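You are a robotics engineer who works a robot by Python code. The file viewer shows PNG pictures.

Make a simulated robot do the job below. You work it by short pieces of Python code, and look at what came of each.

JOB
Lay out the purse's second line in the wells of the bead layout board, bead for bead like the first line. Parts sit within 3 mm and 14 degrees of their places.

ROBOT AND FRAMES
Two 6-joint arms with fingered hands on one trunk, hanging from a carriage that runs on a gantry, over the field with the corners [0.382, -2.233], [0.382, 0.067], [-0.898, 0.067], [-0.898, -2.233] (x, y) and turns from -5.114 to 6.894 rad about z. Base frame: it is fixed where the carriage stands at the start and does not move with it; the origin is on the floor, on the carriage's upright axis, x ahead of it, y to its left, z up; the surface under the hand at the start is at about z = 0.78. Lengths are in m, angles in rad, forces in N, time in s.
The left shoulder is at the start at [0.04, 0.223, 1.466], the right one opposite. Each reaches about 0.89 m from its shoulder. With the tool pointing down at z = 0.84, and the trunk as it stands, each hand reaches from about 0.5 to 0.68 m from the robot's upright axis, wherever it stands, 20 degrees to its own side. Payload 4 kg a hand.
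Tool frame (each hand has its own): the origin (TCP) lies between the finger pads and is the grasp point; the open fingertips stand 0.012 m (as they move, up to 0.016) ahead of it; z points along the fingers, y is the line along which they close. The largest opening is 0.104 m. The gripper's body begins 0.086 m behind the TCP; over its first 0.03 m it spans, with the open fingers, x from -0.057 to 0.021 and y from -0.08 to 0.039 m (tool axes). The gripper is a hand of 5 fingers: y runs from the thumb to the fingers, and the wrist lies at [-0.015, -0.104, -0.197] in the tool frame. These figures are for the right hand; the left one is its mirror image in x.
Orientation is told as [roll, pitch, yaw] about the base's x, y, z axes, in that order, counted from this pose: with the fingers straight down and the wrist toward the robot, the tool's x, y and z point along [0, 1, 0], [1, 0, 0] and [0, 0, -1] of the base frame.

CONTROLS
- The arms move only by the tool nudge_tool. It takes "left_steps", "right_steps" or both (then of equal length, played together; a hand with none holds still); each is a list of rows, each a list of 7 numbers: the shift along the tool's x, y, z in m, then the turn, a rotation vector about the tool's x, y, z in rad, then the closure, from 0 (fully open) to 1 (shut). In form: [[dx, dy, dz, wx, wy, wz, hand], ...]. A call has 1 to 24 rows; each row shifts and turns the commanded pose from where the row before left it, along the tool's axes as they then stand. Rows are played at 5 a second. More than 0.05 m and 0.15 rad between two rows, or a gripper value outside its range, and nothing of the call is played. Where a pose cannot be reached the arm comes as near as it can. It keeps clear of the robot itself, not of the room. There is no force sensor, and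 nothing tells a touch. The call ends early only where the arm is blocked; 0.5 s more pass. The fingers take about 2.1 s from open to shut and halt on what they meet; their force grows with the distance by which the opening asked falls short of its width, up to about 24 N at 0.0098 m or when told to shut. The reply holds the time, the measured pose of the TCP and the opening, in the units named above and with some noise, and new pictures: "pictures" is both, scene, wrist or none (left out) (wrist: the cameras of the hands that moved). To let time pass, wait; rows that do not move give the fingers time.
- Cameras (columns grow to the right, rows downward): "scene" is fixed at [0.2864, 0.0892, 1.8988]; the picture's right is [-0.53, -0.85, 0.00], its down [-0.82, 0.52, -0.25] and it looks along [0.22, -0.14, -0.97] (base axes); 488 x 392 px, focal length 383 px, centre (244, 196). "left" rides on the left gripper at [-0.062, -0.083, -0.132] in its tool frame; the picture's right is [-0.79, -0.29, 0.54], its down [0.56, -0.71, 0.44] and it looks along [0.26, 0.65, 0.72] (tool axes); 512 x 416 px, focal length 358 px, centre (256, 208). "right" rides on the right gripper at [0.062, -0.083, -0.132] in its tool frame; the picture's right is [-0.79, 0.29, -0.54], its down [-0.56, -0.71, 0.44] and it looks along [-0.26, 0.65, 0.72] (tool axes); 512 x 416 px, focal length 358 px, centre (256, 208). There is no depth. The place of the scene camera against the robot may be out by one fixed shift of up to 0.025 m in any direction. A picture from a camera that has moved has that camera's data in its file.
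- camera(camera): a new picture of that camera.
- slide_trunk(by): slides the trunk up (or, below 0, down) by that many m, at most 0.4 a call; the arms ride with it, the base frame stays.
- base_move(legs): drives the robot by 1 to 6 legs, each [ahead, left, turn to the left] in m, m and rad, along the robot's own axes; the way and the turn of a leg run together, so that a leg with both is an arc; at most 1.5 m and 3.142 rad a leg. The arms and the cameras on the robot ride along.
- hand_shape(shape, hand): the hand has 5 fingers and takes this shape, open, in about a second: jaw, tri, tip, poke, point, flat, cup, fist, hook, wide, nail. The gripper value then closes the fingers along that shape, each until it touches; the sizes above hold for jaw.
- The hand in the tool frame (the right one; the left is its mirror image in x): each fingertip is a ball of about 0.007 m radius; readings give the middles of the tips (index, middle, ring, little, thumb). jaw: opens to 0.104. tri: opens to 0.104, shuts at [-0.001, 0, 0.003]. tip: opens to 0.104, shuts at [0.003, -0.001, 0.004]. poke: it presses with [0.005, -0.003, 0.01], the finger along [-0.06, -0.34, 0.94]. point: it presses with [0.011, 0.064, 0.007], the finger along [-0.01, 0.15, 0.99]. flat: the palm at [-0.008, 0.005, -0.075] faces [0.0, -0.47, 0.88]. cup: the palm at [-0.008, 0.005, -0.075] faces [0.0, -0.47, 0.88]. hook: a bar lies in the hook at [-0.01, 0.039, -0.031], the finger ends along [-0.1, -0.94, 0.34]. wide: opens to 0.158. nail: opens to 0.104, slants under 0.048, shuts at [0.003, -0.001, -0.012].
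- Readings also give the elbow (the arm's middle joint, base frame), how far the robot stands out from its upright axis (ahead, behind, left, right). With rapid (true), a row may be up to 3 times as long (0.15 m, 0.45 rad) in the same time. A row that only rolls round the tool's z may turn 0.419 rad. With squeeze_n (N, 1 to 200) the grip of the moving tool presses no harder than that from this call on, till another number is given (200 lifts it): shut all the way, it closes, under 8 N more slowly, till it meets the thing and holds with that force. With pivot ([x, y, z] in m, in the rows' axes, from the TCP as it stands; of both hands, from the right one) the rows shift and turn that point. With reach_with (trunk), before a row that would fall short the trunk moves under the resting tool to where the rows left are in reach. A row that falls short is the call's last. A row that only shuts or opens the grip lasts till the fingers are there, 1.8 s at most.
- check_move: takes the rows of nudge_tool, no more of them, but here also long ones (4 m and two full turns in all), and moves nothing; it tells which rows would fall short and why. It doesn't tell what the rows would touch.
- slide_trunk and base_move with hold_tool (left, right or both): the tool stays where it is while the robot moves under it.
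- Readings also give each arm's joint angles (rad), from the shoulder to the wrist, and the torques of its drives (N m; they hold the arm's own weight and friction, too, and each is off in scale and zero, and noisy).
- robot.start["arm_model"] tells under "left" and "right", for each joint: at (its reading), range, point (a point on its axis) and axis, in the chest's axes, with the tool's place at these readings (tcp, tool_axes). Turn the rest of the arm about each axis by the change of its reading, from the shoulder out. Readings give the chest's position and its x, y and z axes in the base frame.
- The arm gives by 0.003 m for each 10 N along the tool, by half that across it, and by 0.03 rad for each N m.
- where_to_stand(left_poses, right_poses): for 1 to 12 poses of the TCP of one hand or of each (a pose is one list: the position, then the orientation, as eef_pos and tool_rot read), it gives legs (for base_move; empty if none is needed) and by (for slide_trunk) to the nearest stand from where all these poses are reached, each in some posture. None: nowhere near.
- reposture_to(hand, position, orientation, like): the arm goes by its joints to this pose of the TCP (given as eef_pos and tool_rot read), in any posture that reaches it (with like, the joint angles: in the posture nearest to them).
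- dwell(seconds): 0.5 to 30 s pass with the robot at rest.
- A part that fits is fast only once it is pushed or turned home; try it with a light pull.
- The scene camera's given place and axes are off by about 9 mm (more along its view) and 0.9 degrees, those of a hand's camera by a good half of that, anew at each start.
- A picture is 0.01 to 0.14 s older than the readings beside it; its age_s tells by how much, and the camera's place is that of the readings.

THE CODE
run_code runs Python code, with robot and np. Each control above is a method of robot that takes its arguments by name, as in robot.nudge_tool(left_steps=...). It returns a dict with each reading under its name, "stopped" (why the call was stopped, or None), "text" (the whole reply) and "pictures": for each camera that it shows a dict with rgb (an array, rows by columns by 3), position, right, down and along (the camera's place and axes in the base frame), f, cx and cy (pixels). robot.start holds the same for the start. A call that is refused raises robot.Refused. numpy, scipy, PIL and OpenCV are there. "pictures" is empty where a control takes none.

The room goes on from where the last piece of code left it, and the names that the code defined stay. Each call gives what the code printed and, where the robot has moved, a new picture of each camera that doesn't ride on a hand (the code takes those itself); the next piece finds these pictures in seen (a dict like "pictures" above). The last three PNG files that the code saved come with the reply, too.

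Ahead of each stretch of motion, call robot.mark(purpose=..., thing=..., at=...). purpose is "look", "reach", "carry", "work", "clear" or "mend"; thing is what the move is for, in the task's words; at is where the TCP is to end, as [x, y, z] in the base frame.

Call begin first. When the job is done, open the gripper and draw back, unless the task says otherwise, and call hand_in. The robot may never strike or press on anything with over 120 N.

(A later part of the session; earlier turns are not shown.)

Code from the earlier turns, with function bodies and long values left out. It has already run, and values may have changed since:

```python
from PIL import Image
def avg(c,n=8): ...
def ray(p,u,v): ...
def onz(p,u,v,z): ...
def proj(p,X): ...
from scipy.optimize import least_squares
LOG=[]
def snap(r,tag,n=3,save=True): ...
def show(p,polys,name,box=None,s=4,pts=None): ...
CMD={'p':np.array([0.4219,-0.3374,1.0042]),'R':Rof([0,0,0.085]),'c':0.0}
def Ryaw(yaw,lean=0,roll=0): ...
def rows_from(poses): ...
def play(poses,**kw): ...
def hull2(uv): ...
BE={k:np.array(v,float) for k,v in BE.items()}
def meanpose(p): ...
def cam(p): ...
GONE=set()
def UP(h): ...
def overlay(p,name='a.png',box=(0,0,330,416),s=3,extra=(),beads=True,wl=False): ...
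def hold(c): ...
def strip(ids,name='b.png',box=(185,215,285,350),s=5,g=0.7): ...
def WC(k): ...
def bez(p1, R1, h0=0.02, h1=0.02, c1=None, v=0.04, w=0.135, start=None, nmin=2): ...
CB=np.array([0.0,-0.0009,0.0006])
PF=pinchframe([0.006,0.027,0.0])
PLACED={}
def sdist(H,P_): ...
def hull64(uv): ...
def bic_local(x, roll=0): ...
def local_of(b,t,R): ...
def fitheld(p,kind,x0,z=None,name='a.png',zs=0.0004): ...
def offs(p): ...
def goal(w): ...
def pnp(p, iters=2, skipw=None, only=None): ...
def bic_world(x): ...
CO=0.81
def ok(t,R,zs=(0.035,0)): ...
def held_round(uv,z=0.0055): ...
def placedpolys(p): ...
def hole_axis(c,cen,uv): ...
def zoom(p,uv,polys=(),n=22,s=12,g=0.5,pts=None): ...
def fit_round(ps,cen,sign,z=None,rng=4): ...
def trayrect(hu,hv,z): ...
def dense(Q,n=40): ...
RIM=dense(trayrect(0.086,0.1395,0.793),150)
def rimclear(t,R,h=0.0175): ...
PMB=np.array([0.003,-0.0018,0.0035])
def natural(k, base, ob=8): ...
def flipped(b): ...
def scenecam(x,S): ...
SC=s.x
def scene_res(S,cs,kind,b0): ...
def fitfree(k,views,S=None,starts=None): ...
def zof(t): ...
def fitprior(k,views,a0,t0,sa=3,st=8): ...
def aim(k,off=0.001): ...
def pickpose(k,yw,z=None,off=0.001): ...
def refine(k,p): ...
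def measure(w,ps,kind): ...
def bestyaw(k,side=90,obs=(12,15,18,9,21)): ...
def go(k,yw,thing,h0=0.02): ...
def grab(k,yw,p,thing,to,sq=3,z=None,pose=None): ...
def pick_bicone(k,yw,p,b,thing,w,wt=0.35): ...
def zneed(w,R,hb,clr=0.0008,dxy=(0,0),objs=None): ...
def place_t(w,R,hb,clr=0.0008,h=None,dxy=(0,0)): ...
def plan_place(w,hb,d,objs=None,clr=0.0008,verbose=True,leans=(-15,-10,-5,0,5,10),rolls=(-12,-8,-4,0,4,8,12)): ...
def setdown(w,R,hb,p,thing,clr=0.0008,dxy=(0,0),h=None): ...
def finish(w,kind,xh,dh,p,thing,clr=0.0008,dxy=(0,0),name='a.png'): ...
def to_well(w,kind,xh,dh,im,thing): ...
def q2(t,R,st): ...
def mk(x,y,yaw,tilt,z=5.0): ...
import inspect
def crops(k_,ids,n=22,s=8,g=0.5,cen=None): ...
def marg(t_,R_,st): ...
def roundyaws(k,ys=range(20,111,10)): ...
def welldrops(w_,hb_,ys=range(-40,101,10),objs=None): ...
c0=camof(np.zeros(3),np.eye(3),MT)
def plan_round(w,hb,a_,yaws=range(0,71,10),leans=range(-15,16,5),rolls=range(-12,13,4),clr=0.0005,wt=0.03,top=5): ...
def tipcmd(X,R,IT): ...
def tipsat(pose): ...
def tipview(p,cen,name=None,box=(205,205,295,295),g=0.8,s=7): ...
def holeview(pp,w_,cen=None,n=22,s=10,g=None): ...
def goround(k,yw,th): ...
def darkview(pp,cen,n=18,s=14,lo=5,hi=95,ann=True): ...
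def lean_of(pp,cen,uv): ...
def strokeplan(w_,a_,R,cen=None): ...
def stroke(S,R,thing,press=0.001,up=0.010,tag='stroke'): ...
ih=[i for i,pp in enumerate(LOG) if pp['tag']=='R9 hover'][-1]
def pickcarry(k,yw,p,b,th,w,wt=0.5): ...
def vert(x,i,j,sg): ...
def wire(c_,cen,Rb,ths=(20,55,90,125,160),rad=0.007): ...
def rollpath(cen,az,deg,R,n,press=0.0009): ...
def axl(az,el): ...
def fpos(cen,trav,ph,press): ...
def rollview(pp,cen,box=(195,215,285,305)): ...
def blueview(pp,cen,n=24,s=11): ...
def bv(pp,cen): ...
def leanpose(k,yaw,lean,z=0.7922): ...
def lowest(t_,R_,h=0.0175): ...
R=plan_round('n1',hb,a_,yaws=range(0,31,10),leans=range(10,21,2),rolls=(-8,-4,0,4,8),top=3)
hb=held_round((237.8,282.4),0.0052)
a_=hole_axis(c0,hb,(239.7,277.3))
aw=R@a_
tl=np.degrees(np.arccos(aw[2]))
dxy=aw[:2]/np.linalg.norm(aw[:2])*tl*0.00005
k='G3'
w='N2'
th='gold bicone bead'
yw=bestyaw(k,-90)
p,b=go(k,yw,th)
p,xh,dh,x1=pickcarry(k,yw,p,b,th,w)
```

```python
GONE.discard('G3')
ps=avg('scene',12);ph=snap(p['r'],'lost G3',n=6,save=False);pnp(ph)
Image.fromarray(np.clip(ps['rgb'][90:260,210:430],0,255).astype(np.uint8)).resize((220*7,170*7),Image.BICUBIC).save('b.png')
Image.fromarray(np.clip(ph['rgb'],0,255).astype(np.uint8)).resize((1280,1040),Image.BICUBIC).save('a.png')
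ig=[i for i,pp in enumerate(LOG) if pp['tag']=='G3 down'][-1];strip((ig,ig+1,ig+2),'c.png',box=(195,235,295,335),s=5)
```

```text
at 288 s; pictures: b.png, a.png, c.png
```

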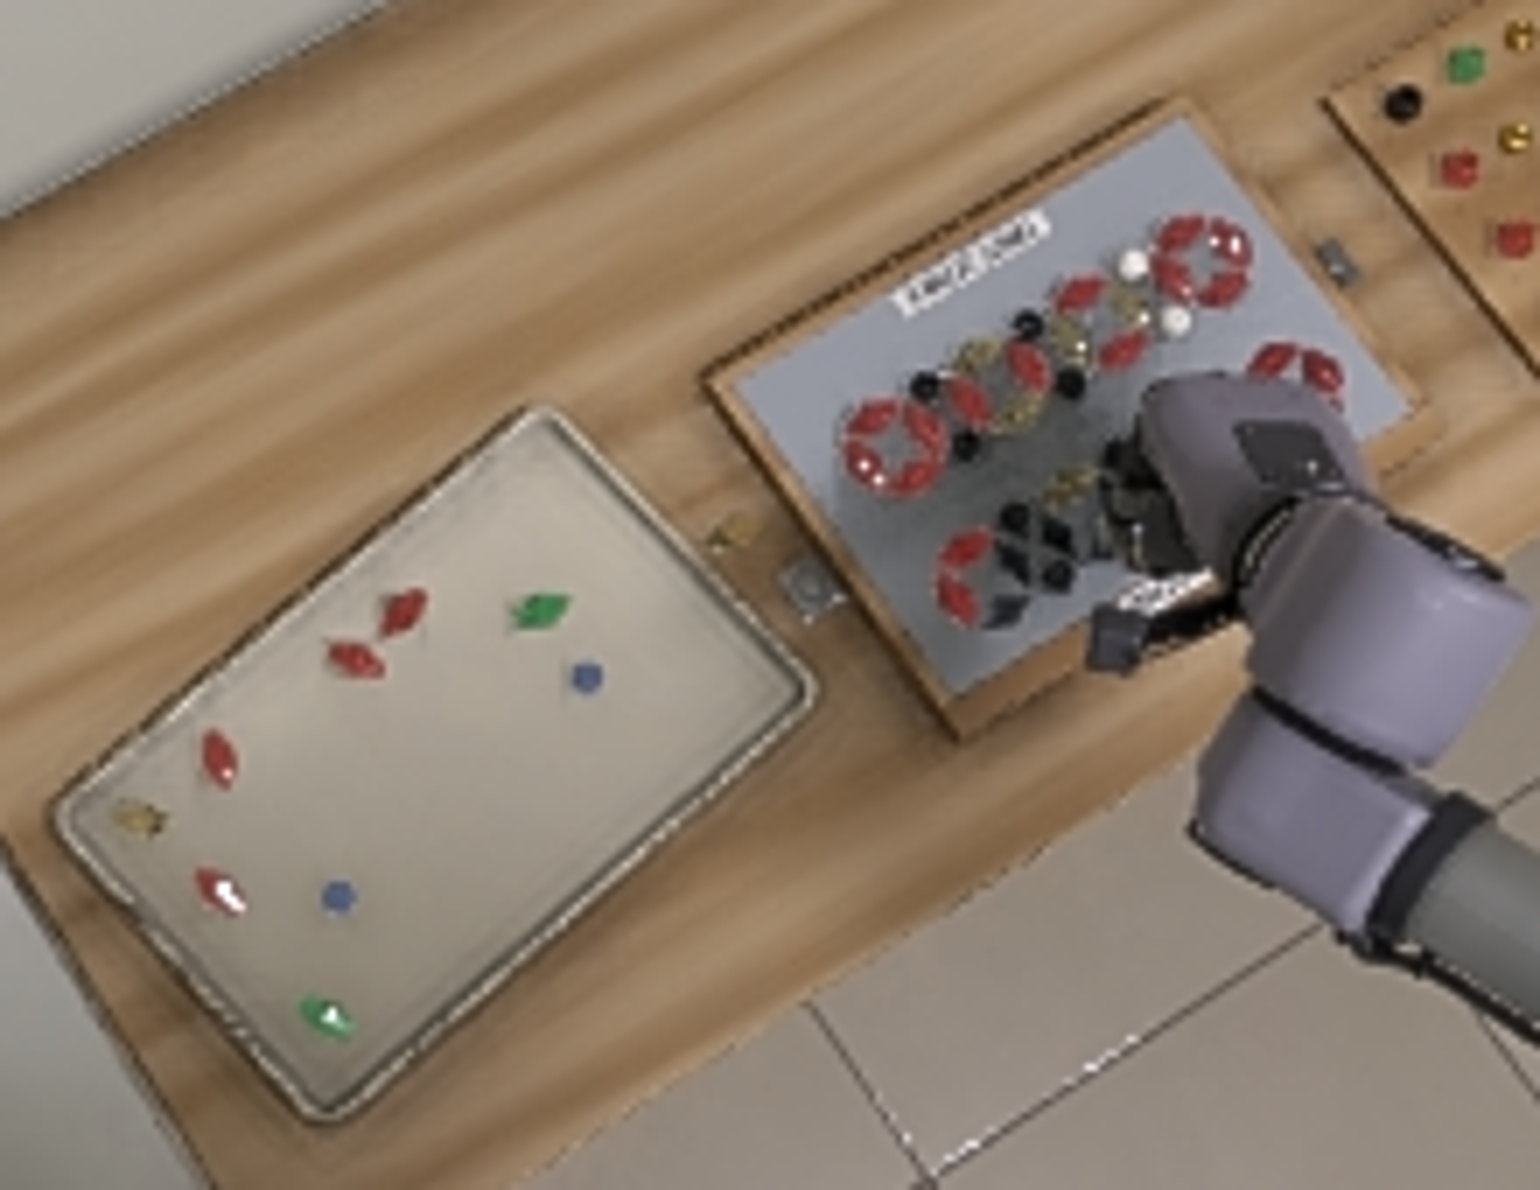

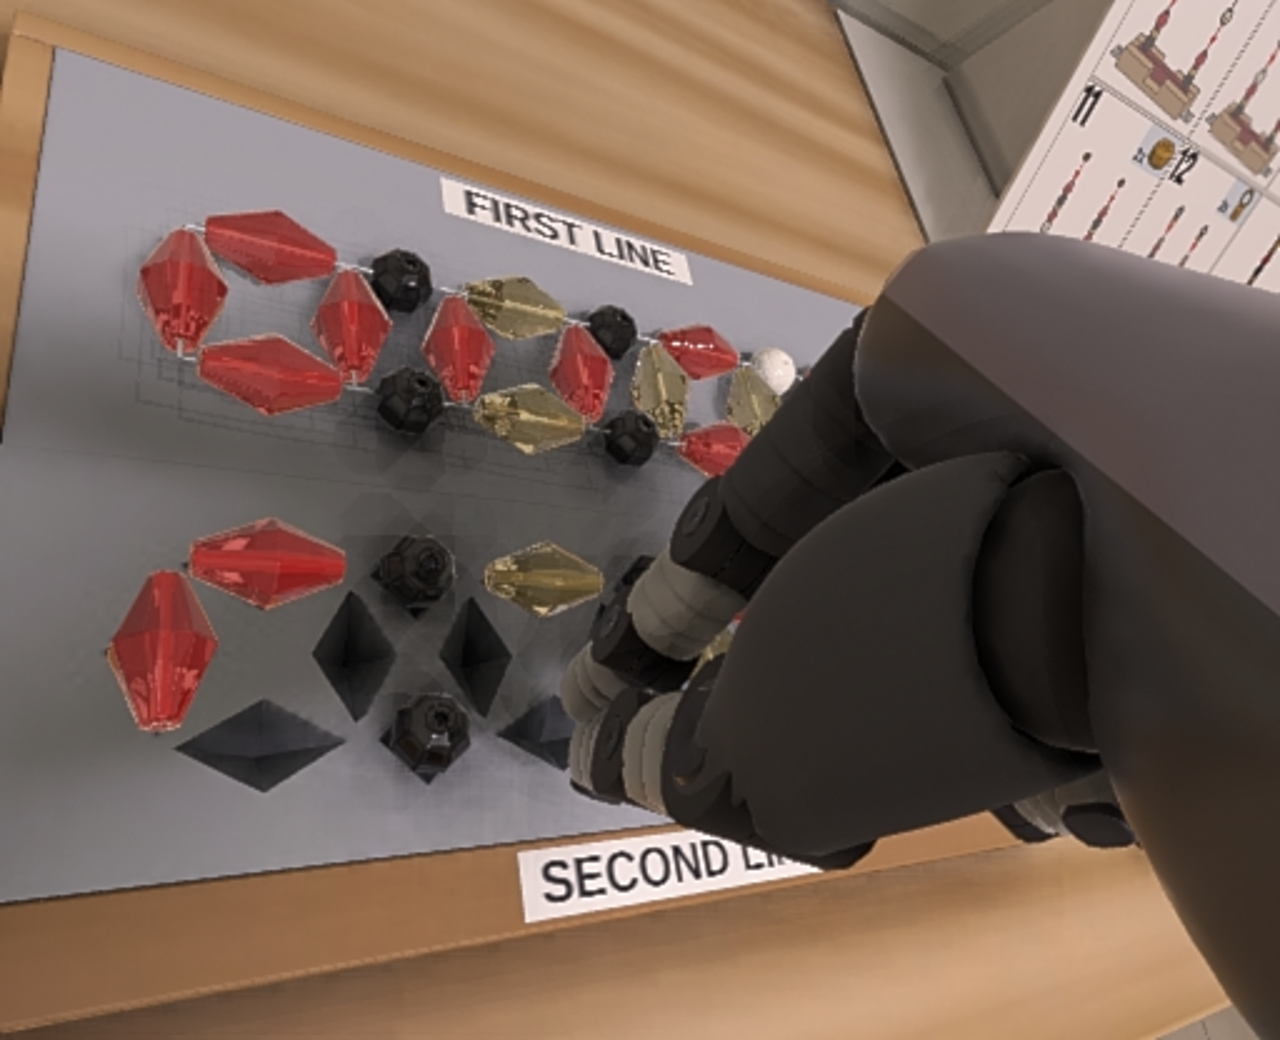

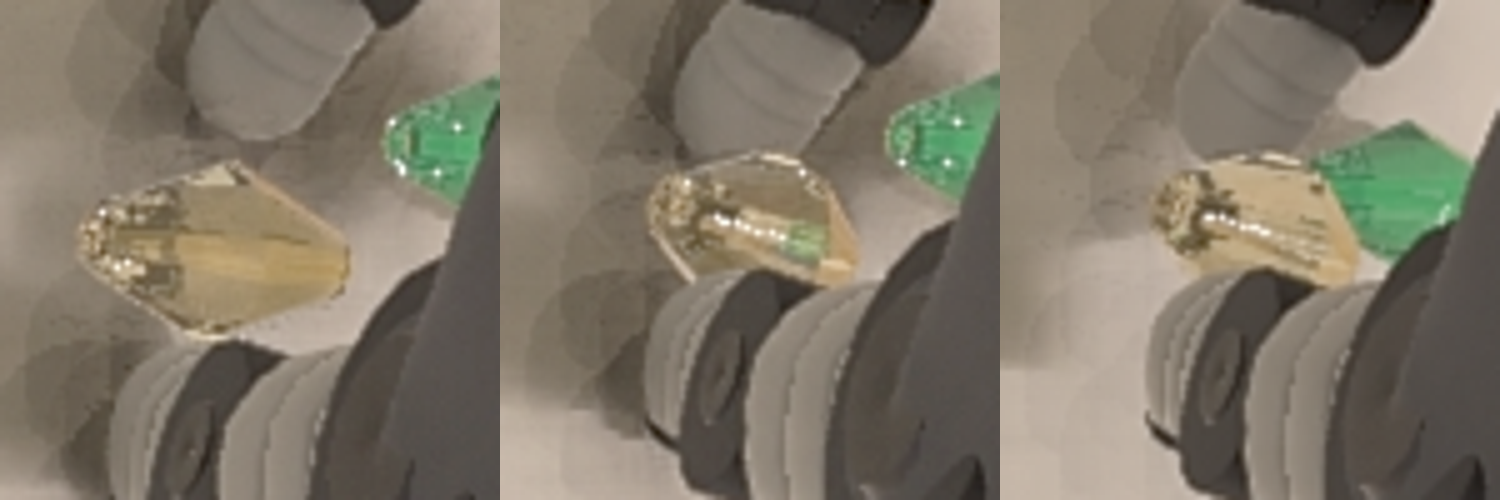

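```python
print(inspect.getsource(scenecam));print(SC)
try:cs=scenecam(SC)
except Exception as e:
    print(e);cs=SC
def sxy(u,v,z):return onz(cs,210+u/7,90+v/7,z)
for nm,(u,v),z in(('V1',(541,609),0.792),('B2',(586,677),0.791),('R4',(404,610),0.792),('C1',(957,597),0.80),('F1',(966,548),0.80),('G3',(734,531),0.787),('G3a',(707,545),0.787),('G3b',(756,520),0.787),('clamp',(810,590),0.785)):
    print(nm,sxy(u,v,z).round(4),BE.get(nm,PLACED.get(nm,np.zeros(2)))[:2].round(4))
iS=[i for i,pp in enumerate(LOG) if pp['tag']=='standB'][-1];iF=[i for i,pp in enumerate(LOG) if pp['tag']=='F1 hover'][-1]
def tri(obs):
    A=np.zeros((3,3));b_=np.zeros(3)
    for c_,uv in obs:
        o,d=ray(c_,*uv);M=np.eye(3)-np.outer(d,d);A+=M;b_+=M@o
    return np.linalg.solve(A,b_)
cS,cF=cam(LOG[iS]),cam(LOG[iF])
Image.fromarray(np.clip(LOG[iF]['rgb'],0,255).astype(np.uint8)).resize((1024,832),Image.BICUBIC).save('a.png')
print('rim near',RIM[(abs(RIM[:,0]-0.47)<0.012)&(RIM[:,1]<-0.2)].round(4))
```

```text
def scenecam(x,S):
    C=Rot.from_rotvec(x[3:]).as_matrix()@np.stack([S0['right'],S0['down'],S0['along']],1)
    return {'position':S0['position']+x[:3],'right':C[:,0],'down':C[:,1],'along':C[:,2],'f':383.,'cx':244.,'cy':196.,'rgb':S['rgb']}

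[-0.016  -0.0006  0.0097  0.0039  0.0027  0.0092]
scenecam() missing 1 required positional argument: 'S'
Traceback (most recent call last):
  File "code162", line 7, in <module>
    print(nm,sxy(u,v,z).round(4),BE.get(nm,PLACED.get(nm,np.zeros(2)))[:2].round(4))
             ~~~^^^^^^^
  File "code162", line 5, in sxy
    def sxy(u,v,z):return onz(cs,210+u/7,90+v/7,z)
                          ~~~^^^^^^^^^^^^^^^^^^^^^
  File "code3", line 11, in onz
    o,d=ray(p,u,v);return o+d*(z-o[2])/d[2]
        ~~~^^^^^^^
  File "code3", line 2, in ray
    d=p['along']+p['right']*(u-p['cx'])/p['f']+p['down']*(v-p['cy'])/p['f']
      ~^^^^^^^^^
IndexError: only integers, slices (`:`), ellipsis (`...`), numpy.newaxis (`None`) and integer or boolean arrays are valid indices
at 288 s; pictures: none, as the robot has not moved
```

```python
cs=scenecam(SC,ps)
for nm,(u,v),z in(('V1',(541,609),0.792),('B2',(586,677),0.791),('R4',(404,610),0.792),('C1',(957,597),0.80),('F1',(966,548),0.80),('G3',(734,531),0.787),('G3a',(707,545),0.787),('G3b',(756,520),0.787),('clamp',(810,590),0.785)):
    print(nm,sxy(u,v,z).round(4),BE.get(nm,PLACED.get(nm,np.zeros(2)))[:2].round(4))
iS=[i for i,pp in enumerate(LOG) if pp['tag']=='standB'][-1];iF=[i for i,pp in enumerate(LOG) if pp['tag']=='F1 hover'][-1]
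def tri(obs):
    A=np.zeros((3,3));b_=np.zeros(3)
    for c_,uv in obs:
        o,d=ray(c_,*uv);M=np.eye(3)-np.outer(d,d);A+=M;b_+=M@o
    return np.linalg.solve(A,b_)
cS,cF=cam(LOG[iS]),cam(LOG[iF])
Image.fromarray(np.clip(LOG[iF]['rgb'][40:340,0:260],0,255).astype(np.uint8)).resize((1040,1200),Image.BICUBIC).save('a.png')
Image.fromarray(np.clip(LOG[iS]['rgb'][60:360,0:200],0,255).astype(np.uint8)).resize((800,1200),Image.BICUBIC).save('b.png')
print('rim near',RIM[(abs(RIM[:,0]-0.47)<0.008)&(RIM[:,1]<-0.2)].round(4))
```

```text
V1 [ 0.4982 -0.2052  0.792 ] [ 0.4973 -0.2048]
B2 [ 0.4624 -0.2051  0.791 ] [ 0.4622 -0.2056]
R4 [ 0.5293 -0.1542  0.792 ] [ 0.5282 -0.1533]
C1 [ 0.4063 -0.3591  0.8   ] [ 0.4052 -0.3588]
F1 [ 0.4224 -0.3755  0.8   ] [ 0.4221 -0.3744]
G3 [ 0.4845 -0.2986  0.787 ] [ 0.4911 -0.1683]
G3a [ 0.4854 -0.2849  0.787 ] [0. 0.]
G3b [ 0.4836 -0.3098  0.787 ] [0. 0.]
clamp [ 0.4447 -0.3122  0.785 ] [0. 0.]
rim near [[ 0.4776 -0.2714  0.793 ]
 [ 0.4765 -0.2715  0.793 ]
 [ 0.4754 -0.2717  0.793 ]
 [ 0.4742 -0.2719  0.793 ]
 [ 0.4731 -0.2721  0.793 ]
 [ 0.472  -0.2723  0.793 ]
 [ 0.4708 -0.2725  0.793 ]
 [ 0.4697 -0.2726  0.793 ]
 [ 0.4686 -0.2728  0.793 ]
 [ 0.4674 -0.273   0.793 ]
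 [ 0.4663 -0.2732  0.793 ]
 [ 0.4652 -0.2734  0.793 ]
 [ 0.464  -0.2735  0.793 ]
 [ 0.4629 -0.2737  0.793 ]]
at 288 s; pictures: a.png, b.png
```

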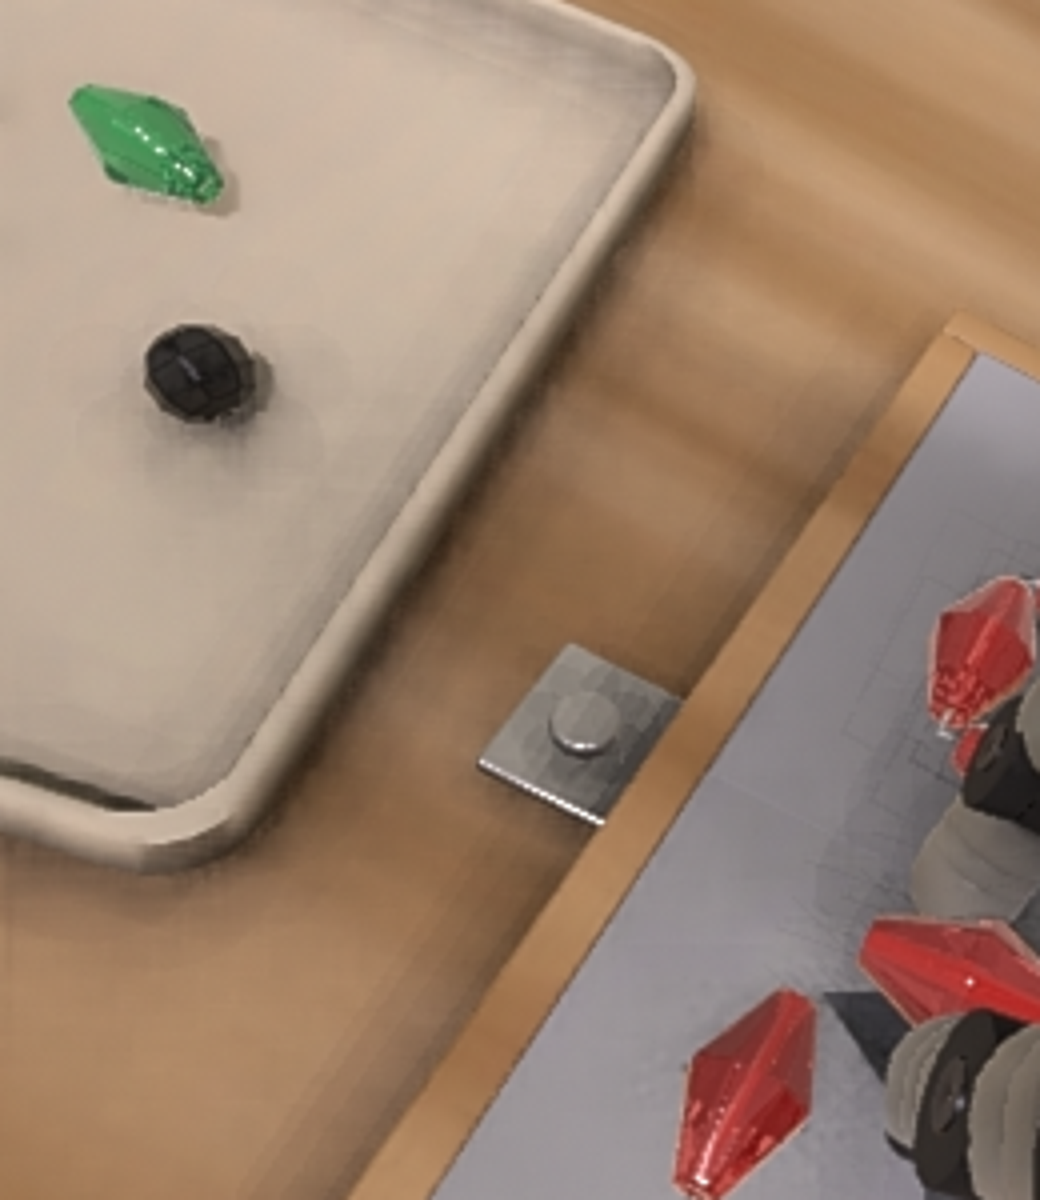

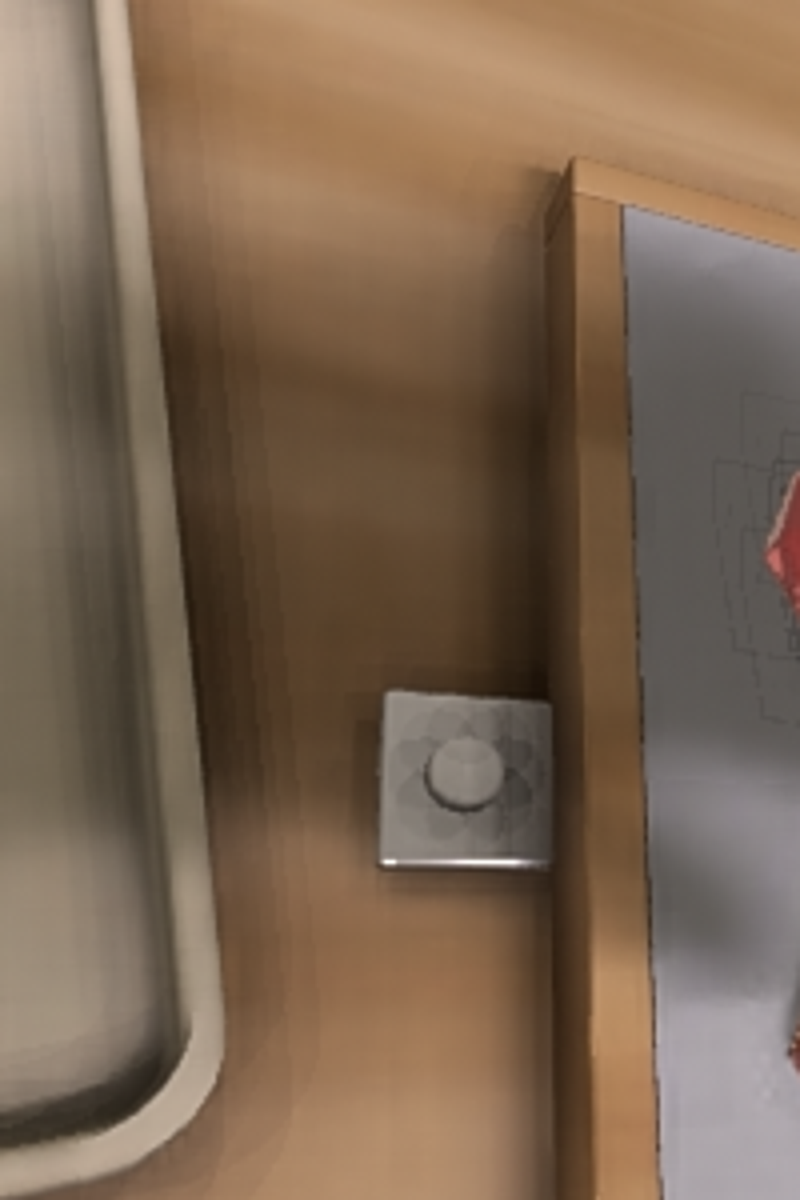

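```python
def A_(u,v):return (u/4,40+v/4)
def B_(u,v):return (u/4,60+v/4)
for nm,a1,b1 in(('plate far-left',(572,643),(386,690)),('plate near-left',(479,762),(380,862)),('screw top',(585,718),(466,768)),('frame corner',(958,311),(575,158)),('inner corner',(978,352),(622,205))):
    print(nm,tri([(cF,A_(*a1)),(cS,B_(*b1))]).round(4))
print('frame edge',[onz(cS,*B_(*uv),0.7965).round(4) for uv in((577,300),(583,700),(590,1100))],[onz(cF,*A_(*uv),0.7965).round(4) for uv in((900,400),(685,700))])
print('frame foot',[onz(cS,*B_(*uv),0.781).round(4) for uv in((546,240),(552,1000))])
print('tray outer',[onz(cS,*B_(*uv),0.792).round(4) for uv in((135,100),(180,500),(205,800))],[onz(cF,*A_(*uv),0.792).round(4) for uv in((600,260),(450,500))])
```

```text
plate far-left [ 0.4592 -0.3036  0.7812]
plate near-left [ 0.4354 -0.3037  0.7815]
screw top [ 0.447  -0.313   0.7854]
frame corner [ 0.5487 -0.3261  0.7951]
inner corner [ 0.5406 -0.3332  0.796 ]
frame edge [array([ 0.519 , -0.3255,  0.7965]), array([ 0.453 , -0.325 ,  0.7965]), array([ 0.4024, -0.3247,  0.7965])] [array([ 0.5207, -0.3267,  0.7965]), array([ 0.4507, -0.3255,  0.7965])]
frame foot [array([ 0.5429, -0.3256,  0.781 ]), array([ 0.4175, -0.3251,  0.781 ])]
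tray outer [array([ 0.5397, -0.2663,  0.792 ]), array([ 0.4776, -0.2771,  0.792 ]), array([ 0.439 , -0.2829,  0.792 ])] [array([ 0.5213, -0.2705,  0.792 ]), array([ 0.4648, -0.2798,  0.792 ])]
at 288 s; pictures: none, as the robot has not moved
```

```python
BE['G3']=np.array([0.4842,-0.2982,0.7867,np.radians(86),0.0])
def pose_at(b,yw,lean,zt):
    R_=Ryaw(yw,lean)@PF.T;return np.r_[b[:2],zt]-R_@PMB-CB,R_
t_,R_=pose_at(BE['G3'],-16,-8,0.7867+0.0015);print(t_,ok(t_,R_),rimclear(t_,R_))
robot.mark(purpose='mend',thing='gold bicone bead',at=[float(v) for v in t_])
a=bez(t_+UP(0.028),R_,0.025,0.025,c1=CO,v=0.03);print(len(a),[round(float(x_[0][2]),3) for x_ in a])
assert 'every row' in robot.check_move(right_steps=rows_from(a))['text']
r=play(a);p=snap(r,'G3 hover2',n=8,save=False);pnp(p,only=['V1','B2','R4','R3']);print('offs',(offs(p)*1000).round(1),list(p['ob']),len(p['we']))
c_=cam(p);Image.fromarray(np.hstack([zoom(p,proj(c_,BE['G3'][:3]),[hull2(proj(c_,bic_world(np.r_[BE['G3'],0])))],n=45,s=6,g=0.8),overlay(p,None,box=(60,130,330,400),s=2)])).save('b.png')
```

```text
[ 0.4845 -0.3003  0.7915] ok 6.5
9 [0.829, 0.835, 0.839, 0.841, 0.84, 0.836, 0.83, 0.824, 0.82]
t 292.8 stop None cmd [ 0.4845 -0.3003  0.8195] err mm [-0.4 -0.7  0.3] rot [-0.  5. -0.] w 0.0185 tips [0.0067, 0.0165, 0.0043] [-0.0006, -0.0173, 0.0029] cz 1.3616
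offs [-0.  -0.  -0.7] [] 4
at 293 s; pictures: scene, b.png
```

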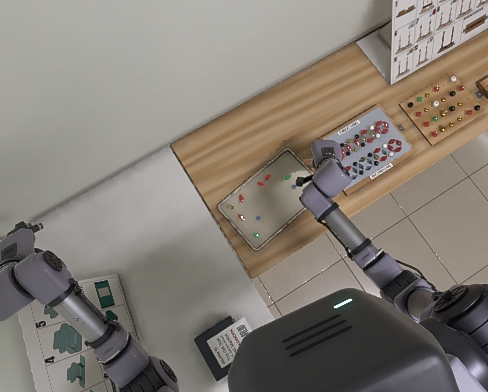

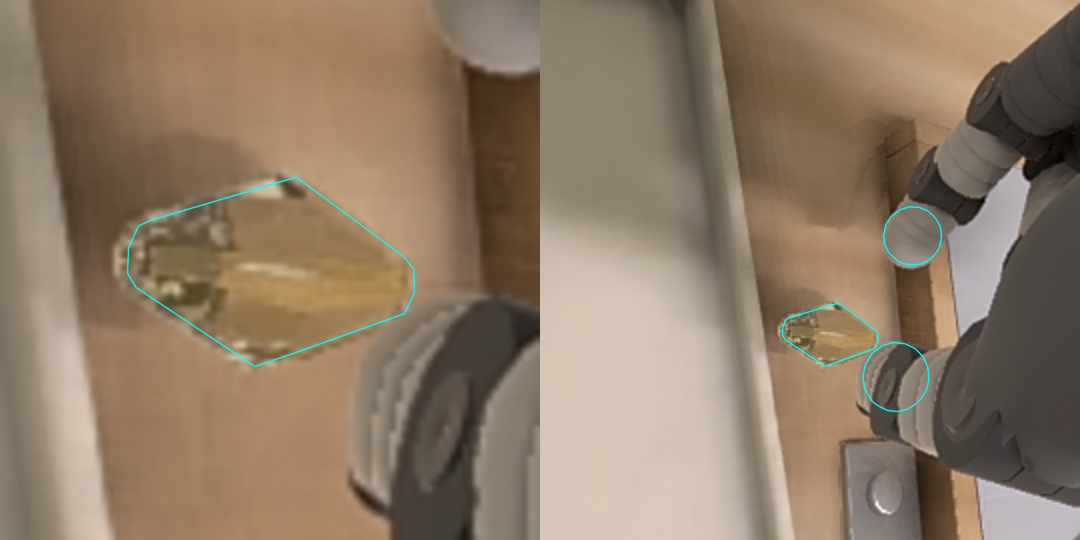

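```python
def ony(c_,u,v,y):
    o,d=ray(c_,u,v);return o+d*(y-o[1])/d[1]
q_=dict(p);q_['rgb']=255*(p['rgb']/255)**0.7
show(q_,[],'a.png',(200,170,290,400),5)
print([ony(c_,u,v,-0.3255).round(4) for u,v in((238.3,270),(240.0,290),(232.5,205))])
print('plate corner',tri([(c_,(60+(843-540)/2,130+441/2)),(cF,A_(572,643)),(cS,B_(386,690))]).round(4))
uv0=proj(c_,BE['G3'][:3]);uv=uv0+np.array([-8,-1])/6
for z_ in(0.7862,0.7872,0.788):print(z_,onz(c_,*uv,z_).round(4),sxy(734,531,z_).round(4))
ims=[]
for z_,yaw_,tl_ in((0.7872,86,0),(0.7872,89,0),(0.7872,96,-20)):
    b_=np.r_[onz(c_,*uv,z_),np.radians(yaw_),np.radians(tl_),0];ims.append(zoom(p,uv0,[hull2(proj(c_,bic_world(b_)))],n=36,s=8,g=0.8))
Image.fromarray(np.hstack(ims)).save('b.png')
```

```text
[array([ 0.5023, -0.3255,  0.7809]), array([ 0.4907, -0.3255,  0.7808]), array([ 0.5444, -0.3255,  0.7809])]
plate corner [ 0.4593 -0.3036  0.781 ]
0.7862 [ 0.4844 -0.2977  0.7862] [ 0.4846 -0.2989  0.7862]
0.7872 [ 0.4841 -0.2971  0.7872] [ 0.4844 -0.2986  0.7872]
0.788 [ 0.4839 -0.2965  0.788 ] [ 0.4843 -0.2983  0.788 ]
at 293 s; pictures: a.png, b.png
```

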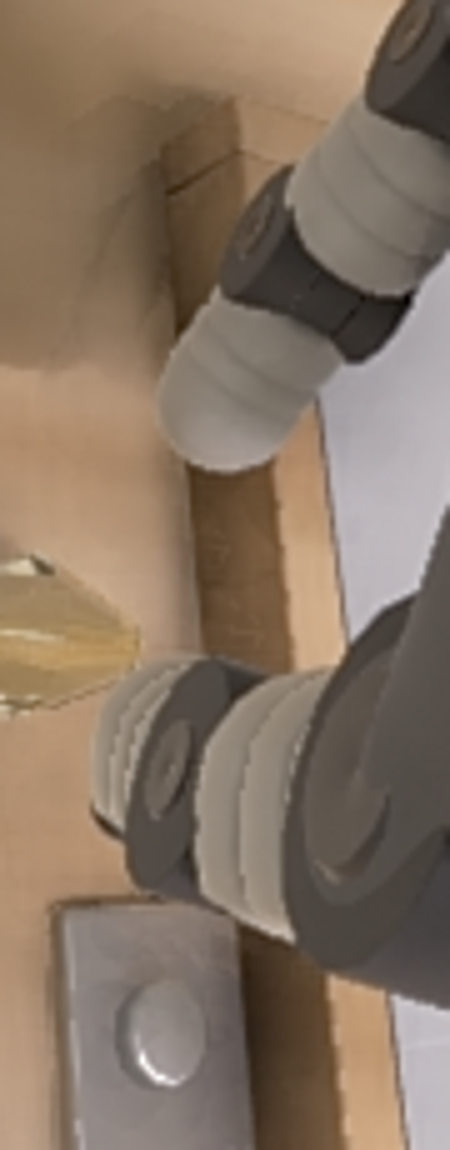

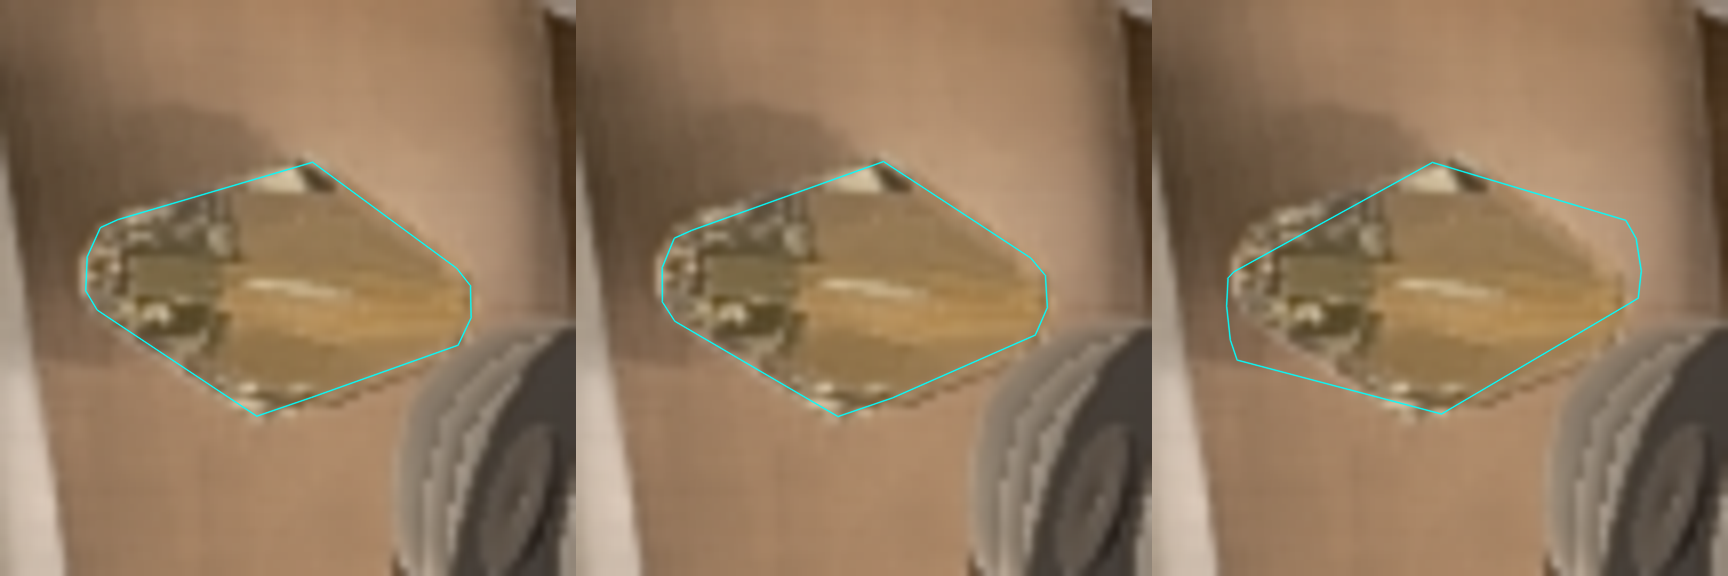

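```python
BE['G3']=np.array([0.4841,-0.2972,0.7873,np.radians(86),0.0])
t_,R_=pose_at(BE['G3'],-20,-8,0.7873+0.0011);print(t_,ok(t_,R_),rimclear(t_,R_))
t_=t_-offs(p)*0.5
r=play([(t_+UP(0.015),R_,CO),(t_+UP(0.004),R_,CO),(t_,R_,CO)]);q=snap(r,'G3 down2',n=2,save=False);print('elbow',r['right_joint torques'][3],p['r']['right_joint torques'][3])
c_=cam(q);q_=dict(q);q_['rgb']=255*(q['rgb']/255)**0.8
show(q_,[hull2(proj(c_,bic_world(np.r_[BE['G3'],0])))],'b.png',(195,235,295,335),8,[proj(c0,PMB+[0,0,0.0012])])
x0=local_of(BE['G3'],*meanpose(q));print((x0[:3]*1000).round(1),np.degrees(x0[3:]).round(1))
```

```text
[ 0.4842 -0.2993  0.7917] ok 4.7
t 293.8 stop None cmd [ 0.4842 -0.2993  0.7921] err mm [-0.4 -0.3  1.2] rot [-2.  2. -2.] w 0.0188 tips [0.0074, 0.0154, 0.0033] [-0.0003, -0.0177, 0.0028] cz 1.3617
elbow 6.1 7.98
[ 3.4 -1.6  5. ] [28.7  7.7]
at 294 s; pictures: scene, b.png
```

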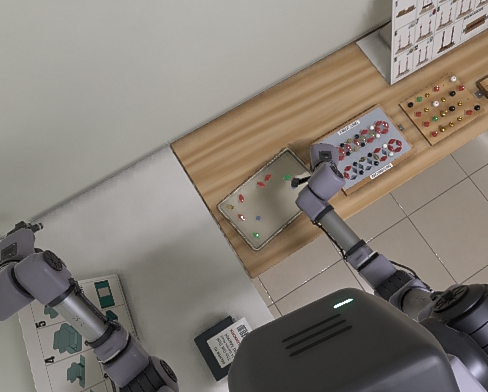

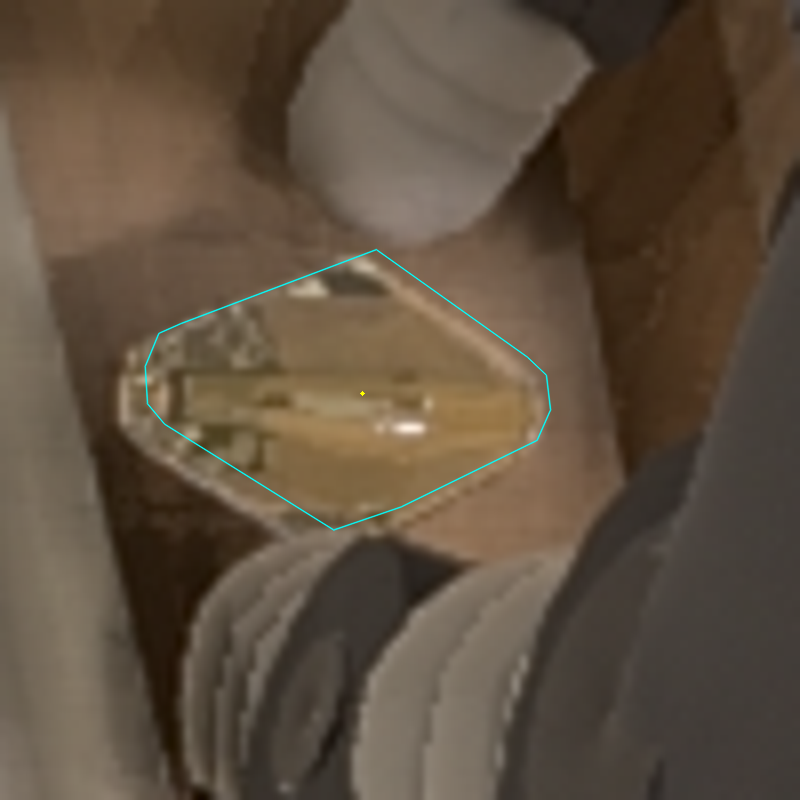

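```python
d_=R_@np.array([0.0011,-0.0007,0]);d_[2]=0;t2=t_+d_+UP(0.0017)
r=play([(t2,R_,CO)]);q=snap(r,'G3 down3',n=2,save=False);print('elbow',r['right_joint torques'][3])
r=play(hold(1.0)+hold(1.0),squeeze_n=3);q2=snap(r,'G3 shut3',n=1,save=False)
sep=np.linalg.norm(np.subtract(r['right_fingertips'][0],r['right_fingertips'][4]));print(sep)
strip((-2,-1),'b.png',box=(195,235,295,335),s=6)
```

```text
t 294.3 stop None cmd [ 0.4842 -0.298   0.7938] err mm [-0.6 -1.3  0.2] rot [-1.  4. -2.] w 0.0205 tips [0.0064, 0.0156, 0.0035] [-0.0003, -0.0177, 0.0028] cz 1.3616
elbow 7.21
t 295.2 stop None cmd [ 0.4842 -0.298   0.7938] err mm [-0.9 -1.4  0.2] rot [-0.  3.  2.] w 0.0123 tips [0.0067, 0.0117, 0.0038] [0.0012, -0.0129, 0.003] cz 1.3616
0.025220031720836512
at 295 s; pictures: scene, b.png
```

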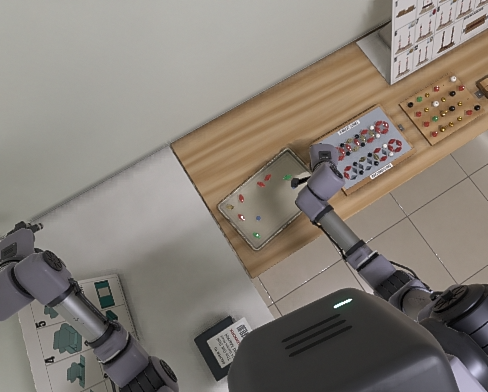

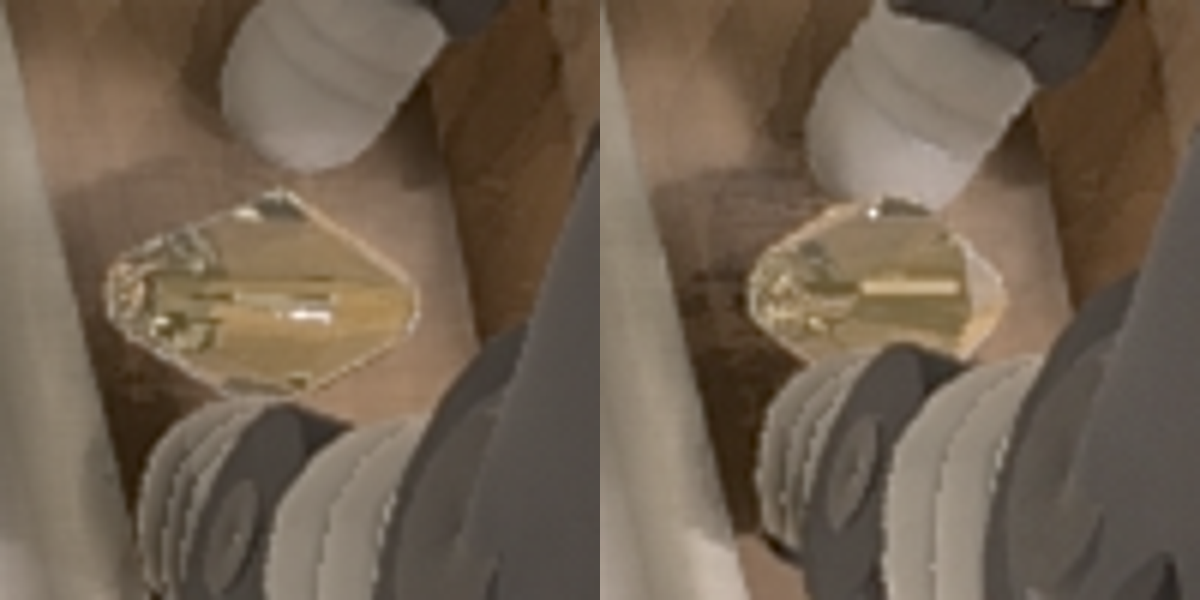

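```python
def fitpts(pts,x0,z=0.005,zs=0.0005):
    pts=np.array(pts,float)
    def f(x):return np.r_[sdist(hull64(proj(c0,bic_local(x,x[5])[0])),pts)/0.5,(x[2]-z)/zs]
    best=None
    for r0 in(-0.26,0,0.26):
        s=least_squares(f,np.r_[x0[:5],r0],x_scale=[.001,.001,.001,.1,.1,.1])
        if best is None or s.cost<best.cost:best=s
    return best.x,best.cost
def contacts(x,r):
    Vv,d=bic_local(x,x[5]);out=[]
    for i in(0,4):
        f_=np.array(r['right_fingertips'][i])-x[:3];s_=f_@d;out+=[round(s_*1000,1),round(np.linalg.norm(f_-s_*d)*1000,1)]
    return out
pts=[(748,290),(757,262),(790,232),(830,206),(890,197),(965,238),(1000,270),(1005,295),(995,320),(975,345),(800,358),(765,330),(752,310)]
pts=[(195+(u-600)/6,235+v/6) for u,v in pts]
x,cost=fitpts(pts,mk(2.5,-1,-145,-20)[0]);print((x[:3]*1000).round(1),np.degrees(x[3:]).round(1),cost,'contacts',contacts(x,q2['r']))
Vv,d=bic_local(x,x[5]);q_=dict(q2);q_['rgb']=255*(q2['rgb']/255)**0.7
im=show(q_,[hull2(proj(c0,Vv)),proj(c0,Vv[8:16]),proj(c0,Vv[16:])],None,(200,240,290,330),7)
pl=LOG[ig+2];pts=[(1150,212),(1160,183),(1205,163),(1280,153),(1320,170),(1345,225),(1360,255),(1352,280),(1190,265),(1160,238)]
x2,cost=fitpts([(195+(u-1000)/5,235+v/5) for u,v in pts],mk(0,1,-155,-20)[0]);print('failed',(x2[:3]*1000).round(1),np.degrees(x2[3:]).round(1),cost,'contacts',contacts(x2,pl['r']))
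Vv,d=bic_local(x2,x2[5]);q_=dict(pl);q_['rgb']=255*(pl['rgb']/255)**0.7
Image.fromarray(np.hstack([im,show(q_,[hull2(proj(c0,Vv)),proj(c0,Vv[8:16]),proj(c0,Vv[16:])],None,(200,240,290,330),7)])).save('b.png')
print('good',contacts(mk(3.4,-1.3,-148.7,1)[0],LOG[ih+3]['r']))
```

```text
[ 2.2 -1.   4.9] [-145.1  -18.6   17.2] 4.521007364503149 contacts [np.float64(3.1), np.float64(13.2), np.float64(-6.3), np.float64(10.3)]
failed [0.2 1.4 5. ] [-156.3  -21.4   -8.2] 4.404896266995064 contacts [np.float64(-2.0), np.float64(13.9), np.float64(-5.1), np.float64(11.4)]
good [np.float64(4.6), np.float64(12.7), np.float64(-2.7), np.float64(12.2)]
at 295 s; pictures: b.png
```

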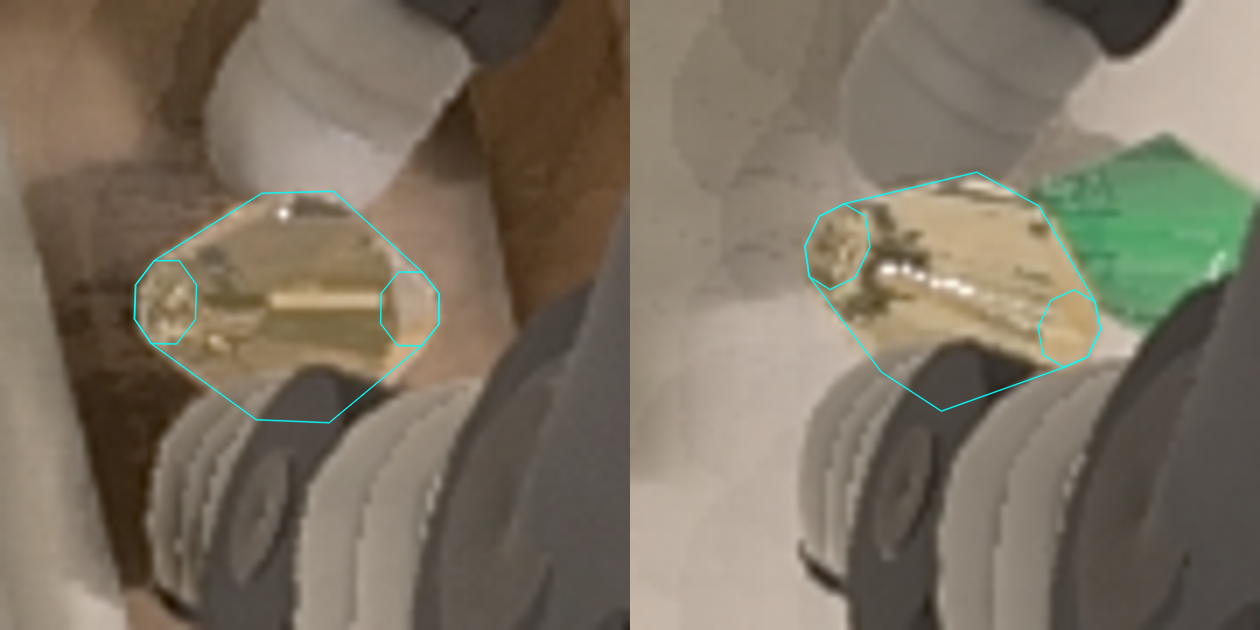

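```python
robot.mark(purpose='carry',thing=th,at=[float(v) for v in WC('N2')+UP(0.013)])
t3=CMD['p'].copy();r=play([(t3+UP(z),CMD['R'],1.0) for z in(0.004,0.012,0.024)]);p=snap(r,'G3 lift3',save=False);GONE.add('G3')
xh,dh,cost,im=fitheld(p,'G',x,z=0.005,name=None);print(contacts(xh,r))
Vv,d=bic_local(x,x[5]);q_=dict(p);q_['rgb']=255*(p['rgb']/255)**0.7
Image.fromarray(np.hstack([im,show(q_,[hull2(proj(c0,Vv))],None,(200,240,290,330),6)])).save('b.png')
```

```text
t 296.2 stop None cmd [ 0.4842 -0.298   0.8178] err mm [-0.6 -0.9 -0.6] rot [-0.  3.  2.] w 0.0098 tips [0.005, 0.0117, 0.0039] [-0.0014, -0.0129, 0.0033] cz 1.3616
held [ 6.7 -4.2  5. ] [-153.4   29.2   38.5] cost 47.1
[np.float64(8.1), np.float64(13.9), np.float64(3.8), np.float64(11.4)]
at 296 s; pictures: scene, b.png
```

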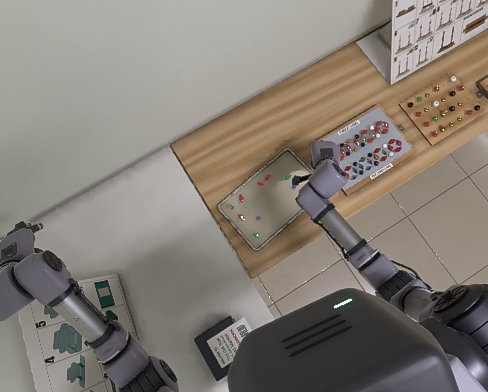

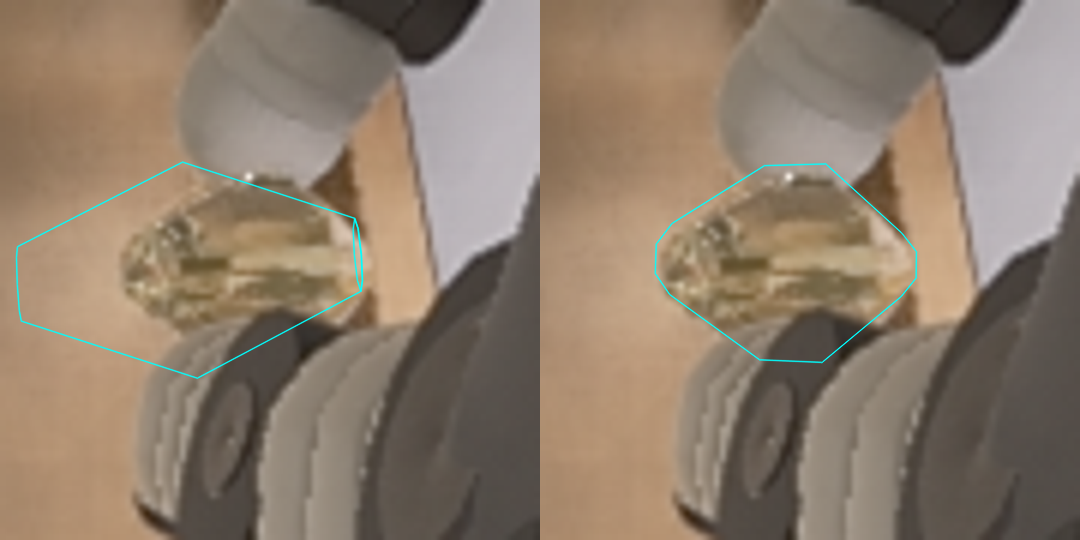

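```python
xh,dh=mk(2.0,-1.6,-142.5,-18.6)
p,xh2,dh2=to_well('N2','G',xh,dh,im,th);print(contacts(xh2,p['r']))
```

```text
drop,yaw,lean,roll,dyaw,tilt [5.1, -23.7, -15.0, 0.0, 0.0, -5.0]
place [ 0.391  -0.431   0.8099] drop 5.1
t 298.3 stop None cmd [ 0.391  -0.431   0.8259] err mm [-1.5 -1.5 -1.6] rot [ 1.  2. -3.] w 0.0098 tips [0.005, 0.0117, 0.0039] [-0.0014, -0.0129, 0.0033] cz 1.3616
offs [-0.2 -1.6 -1.2] 0 59
held [ 1.6 -0.7  5. ] [-139.4  -17.3   -4.8] cost 29.9
[np.float64(4.9), np.float64(11.9), np.float64(-5.9), np.float64(11.3)]
at 298 s; pictures: scene, b.png
```

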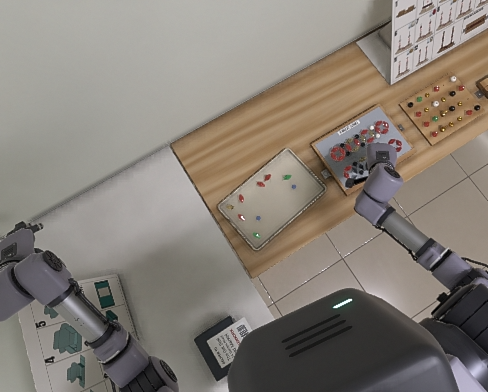

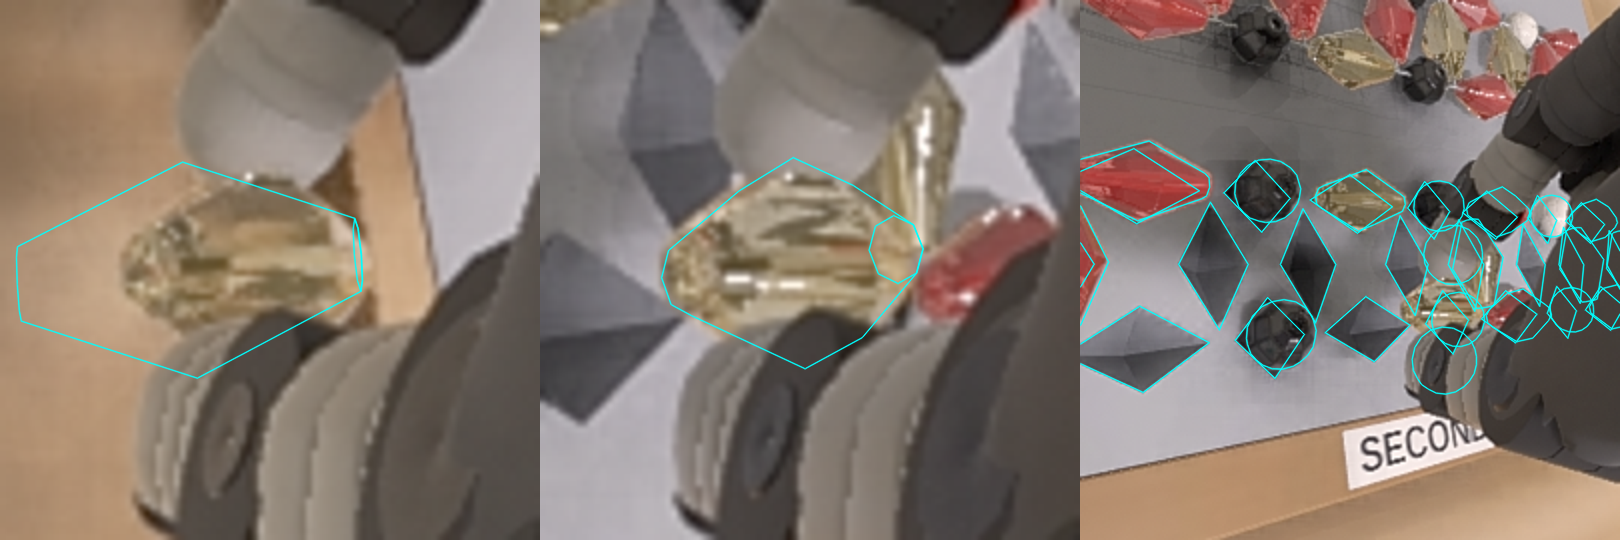

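```python
xh,dh=mk(1.9,-1.5,-142,-19);w='N2'
p=finish(w,'G',xh,dh,p,th)
```

```text
drop,yaw,lean,roll,dyaw,tilt [5.1, -24.1, -15.0, 0.0, 0.0, -5.0]
set [ 0.3911 -0.4296  0.8109] drop 5.1
t 299.3 stop None cmd [ 0.3911 -0.4296  0.8109] err mm [-0. -1.  0.] rot [-0. -2. -3.] w 0.0106 tips [0.0069, 0.0118, 0.0037] [-0.0008, -0.0114, 0.0028] cz 1.3617
t 301.6 stop None cmd [ 0.3911 -0.4296  0.8409] err mm [-0.6 -1.8 -0.6] rot [-0. -2. -3.] w 0.0182 tips [0.0065, 0.0173, 0.0048] [-0.0002, -0.0168, 0.0021] cz 1.3616
N2 off mm [-0.2  0.6 -0. ] yaw -0.1 tilt 3.1 angle 3.1 cost 17.6
at 302 s; pictures: scene, a.png
```

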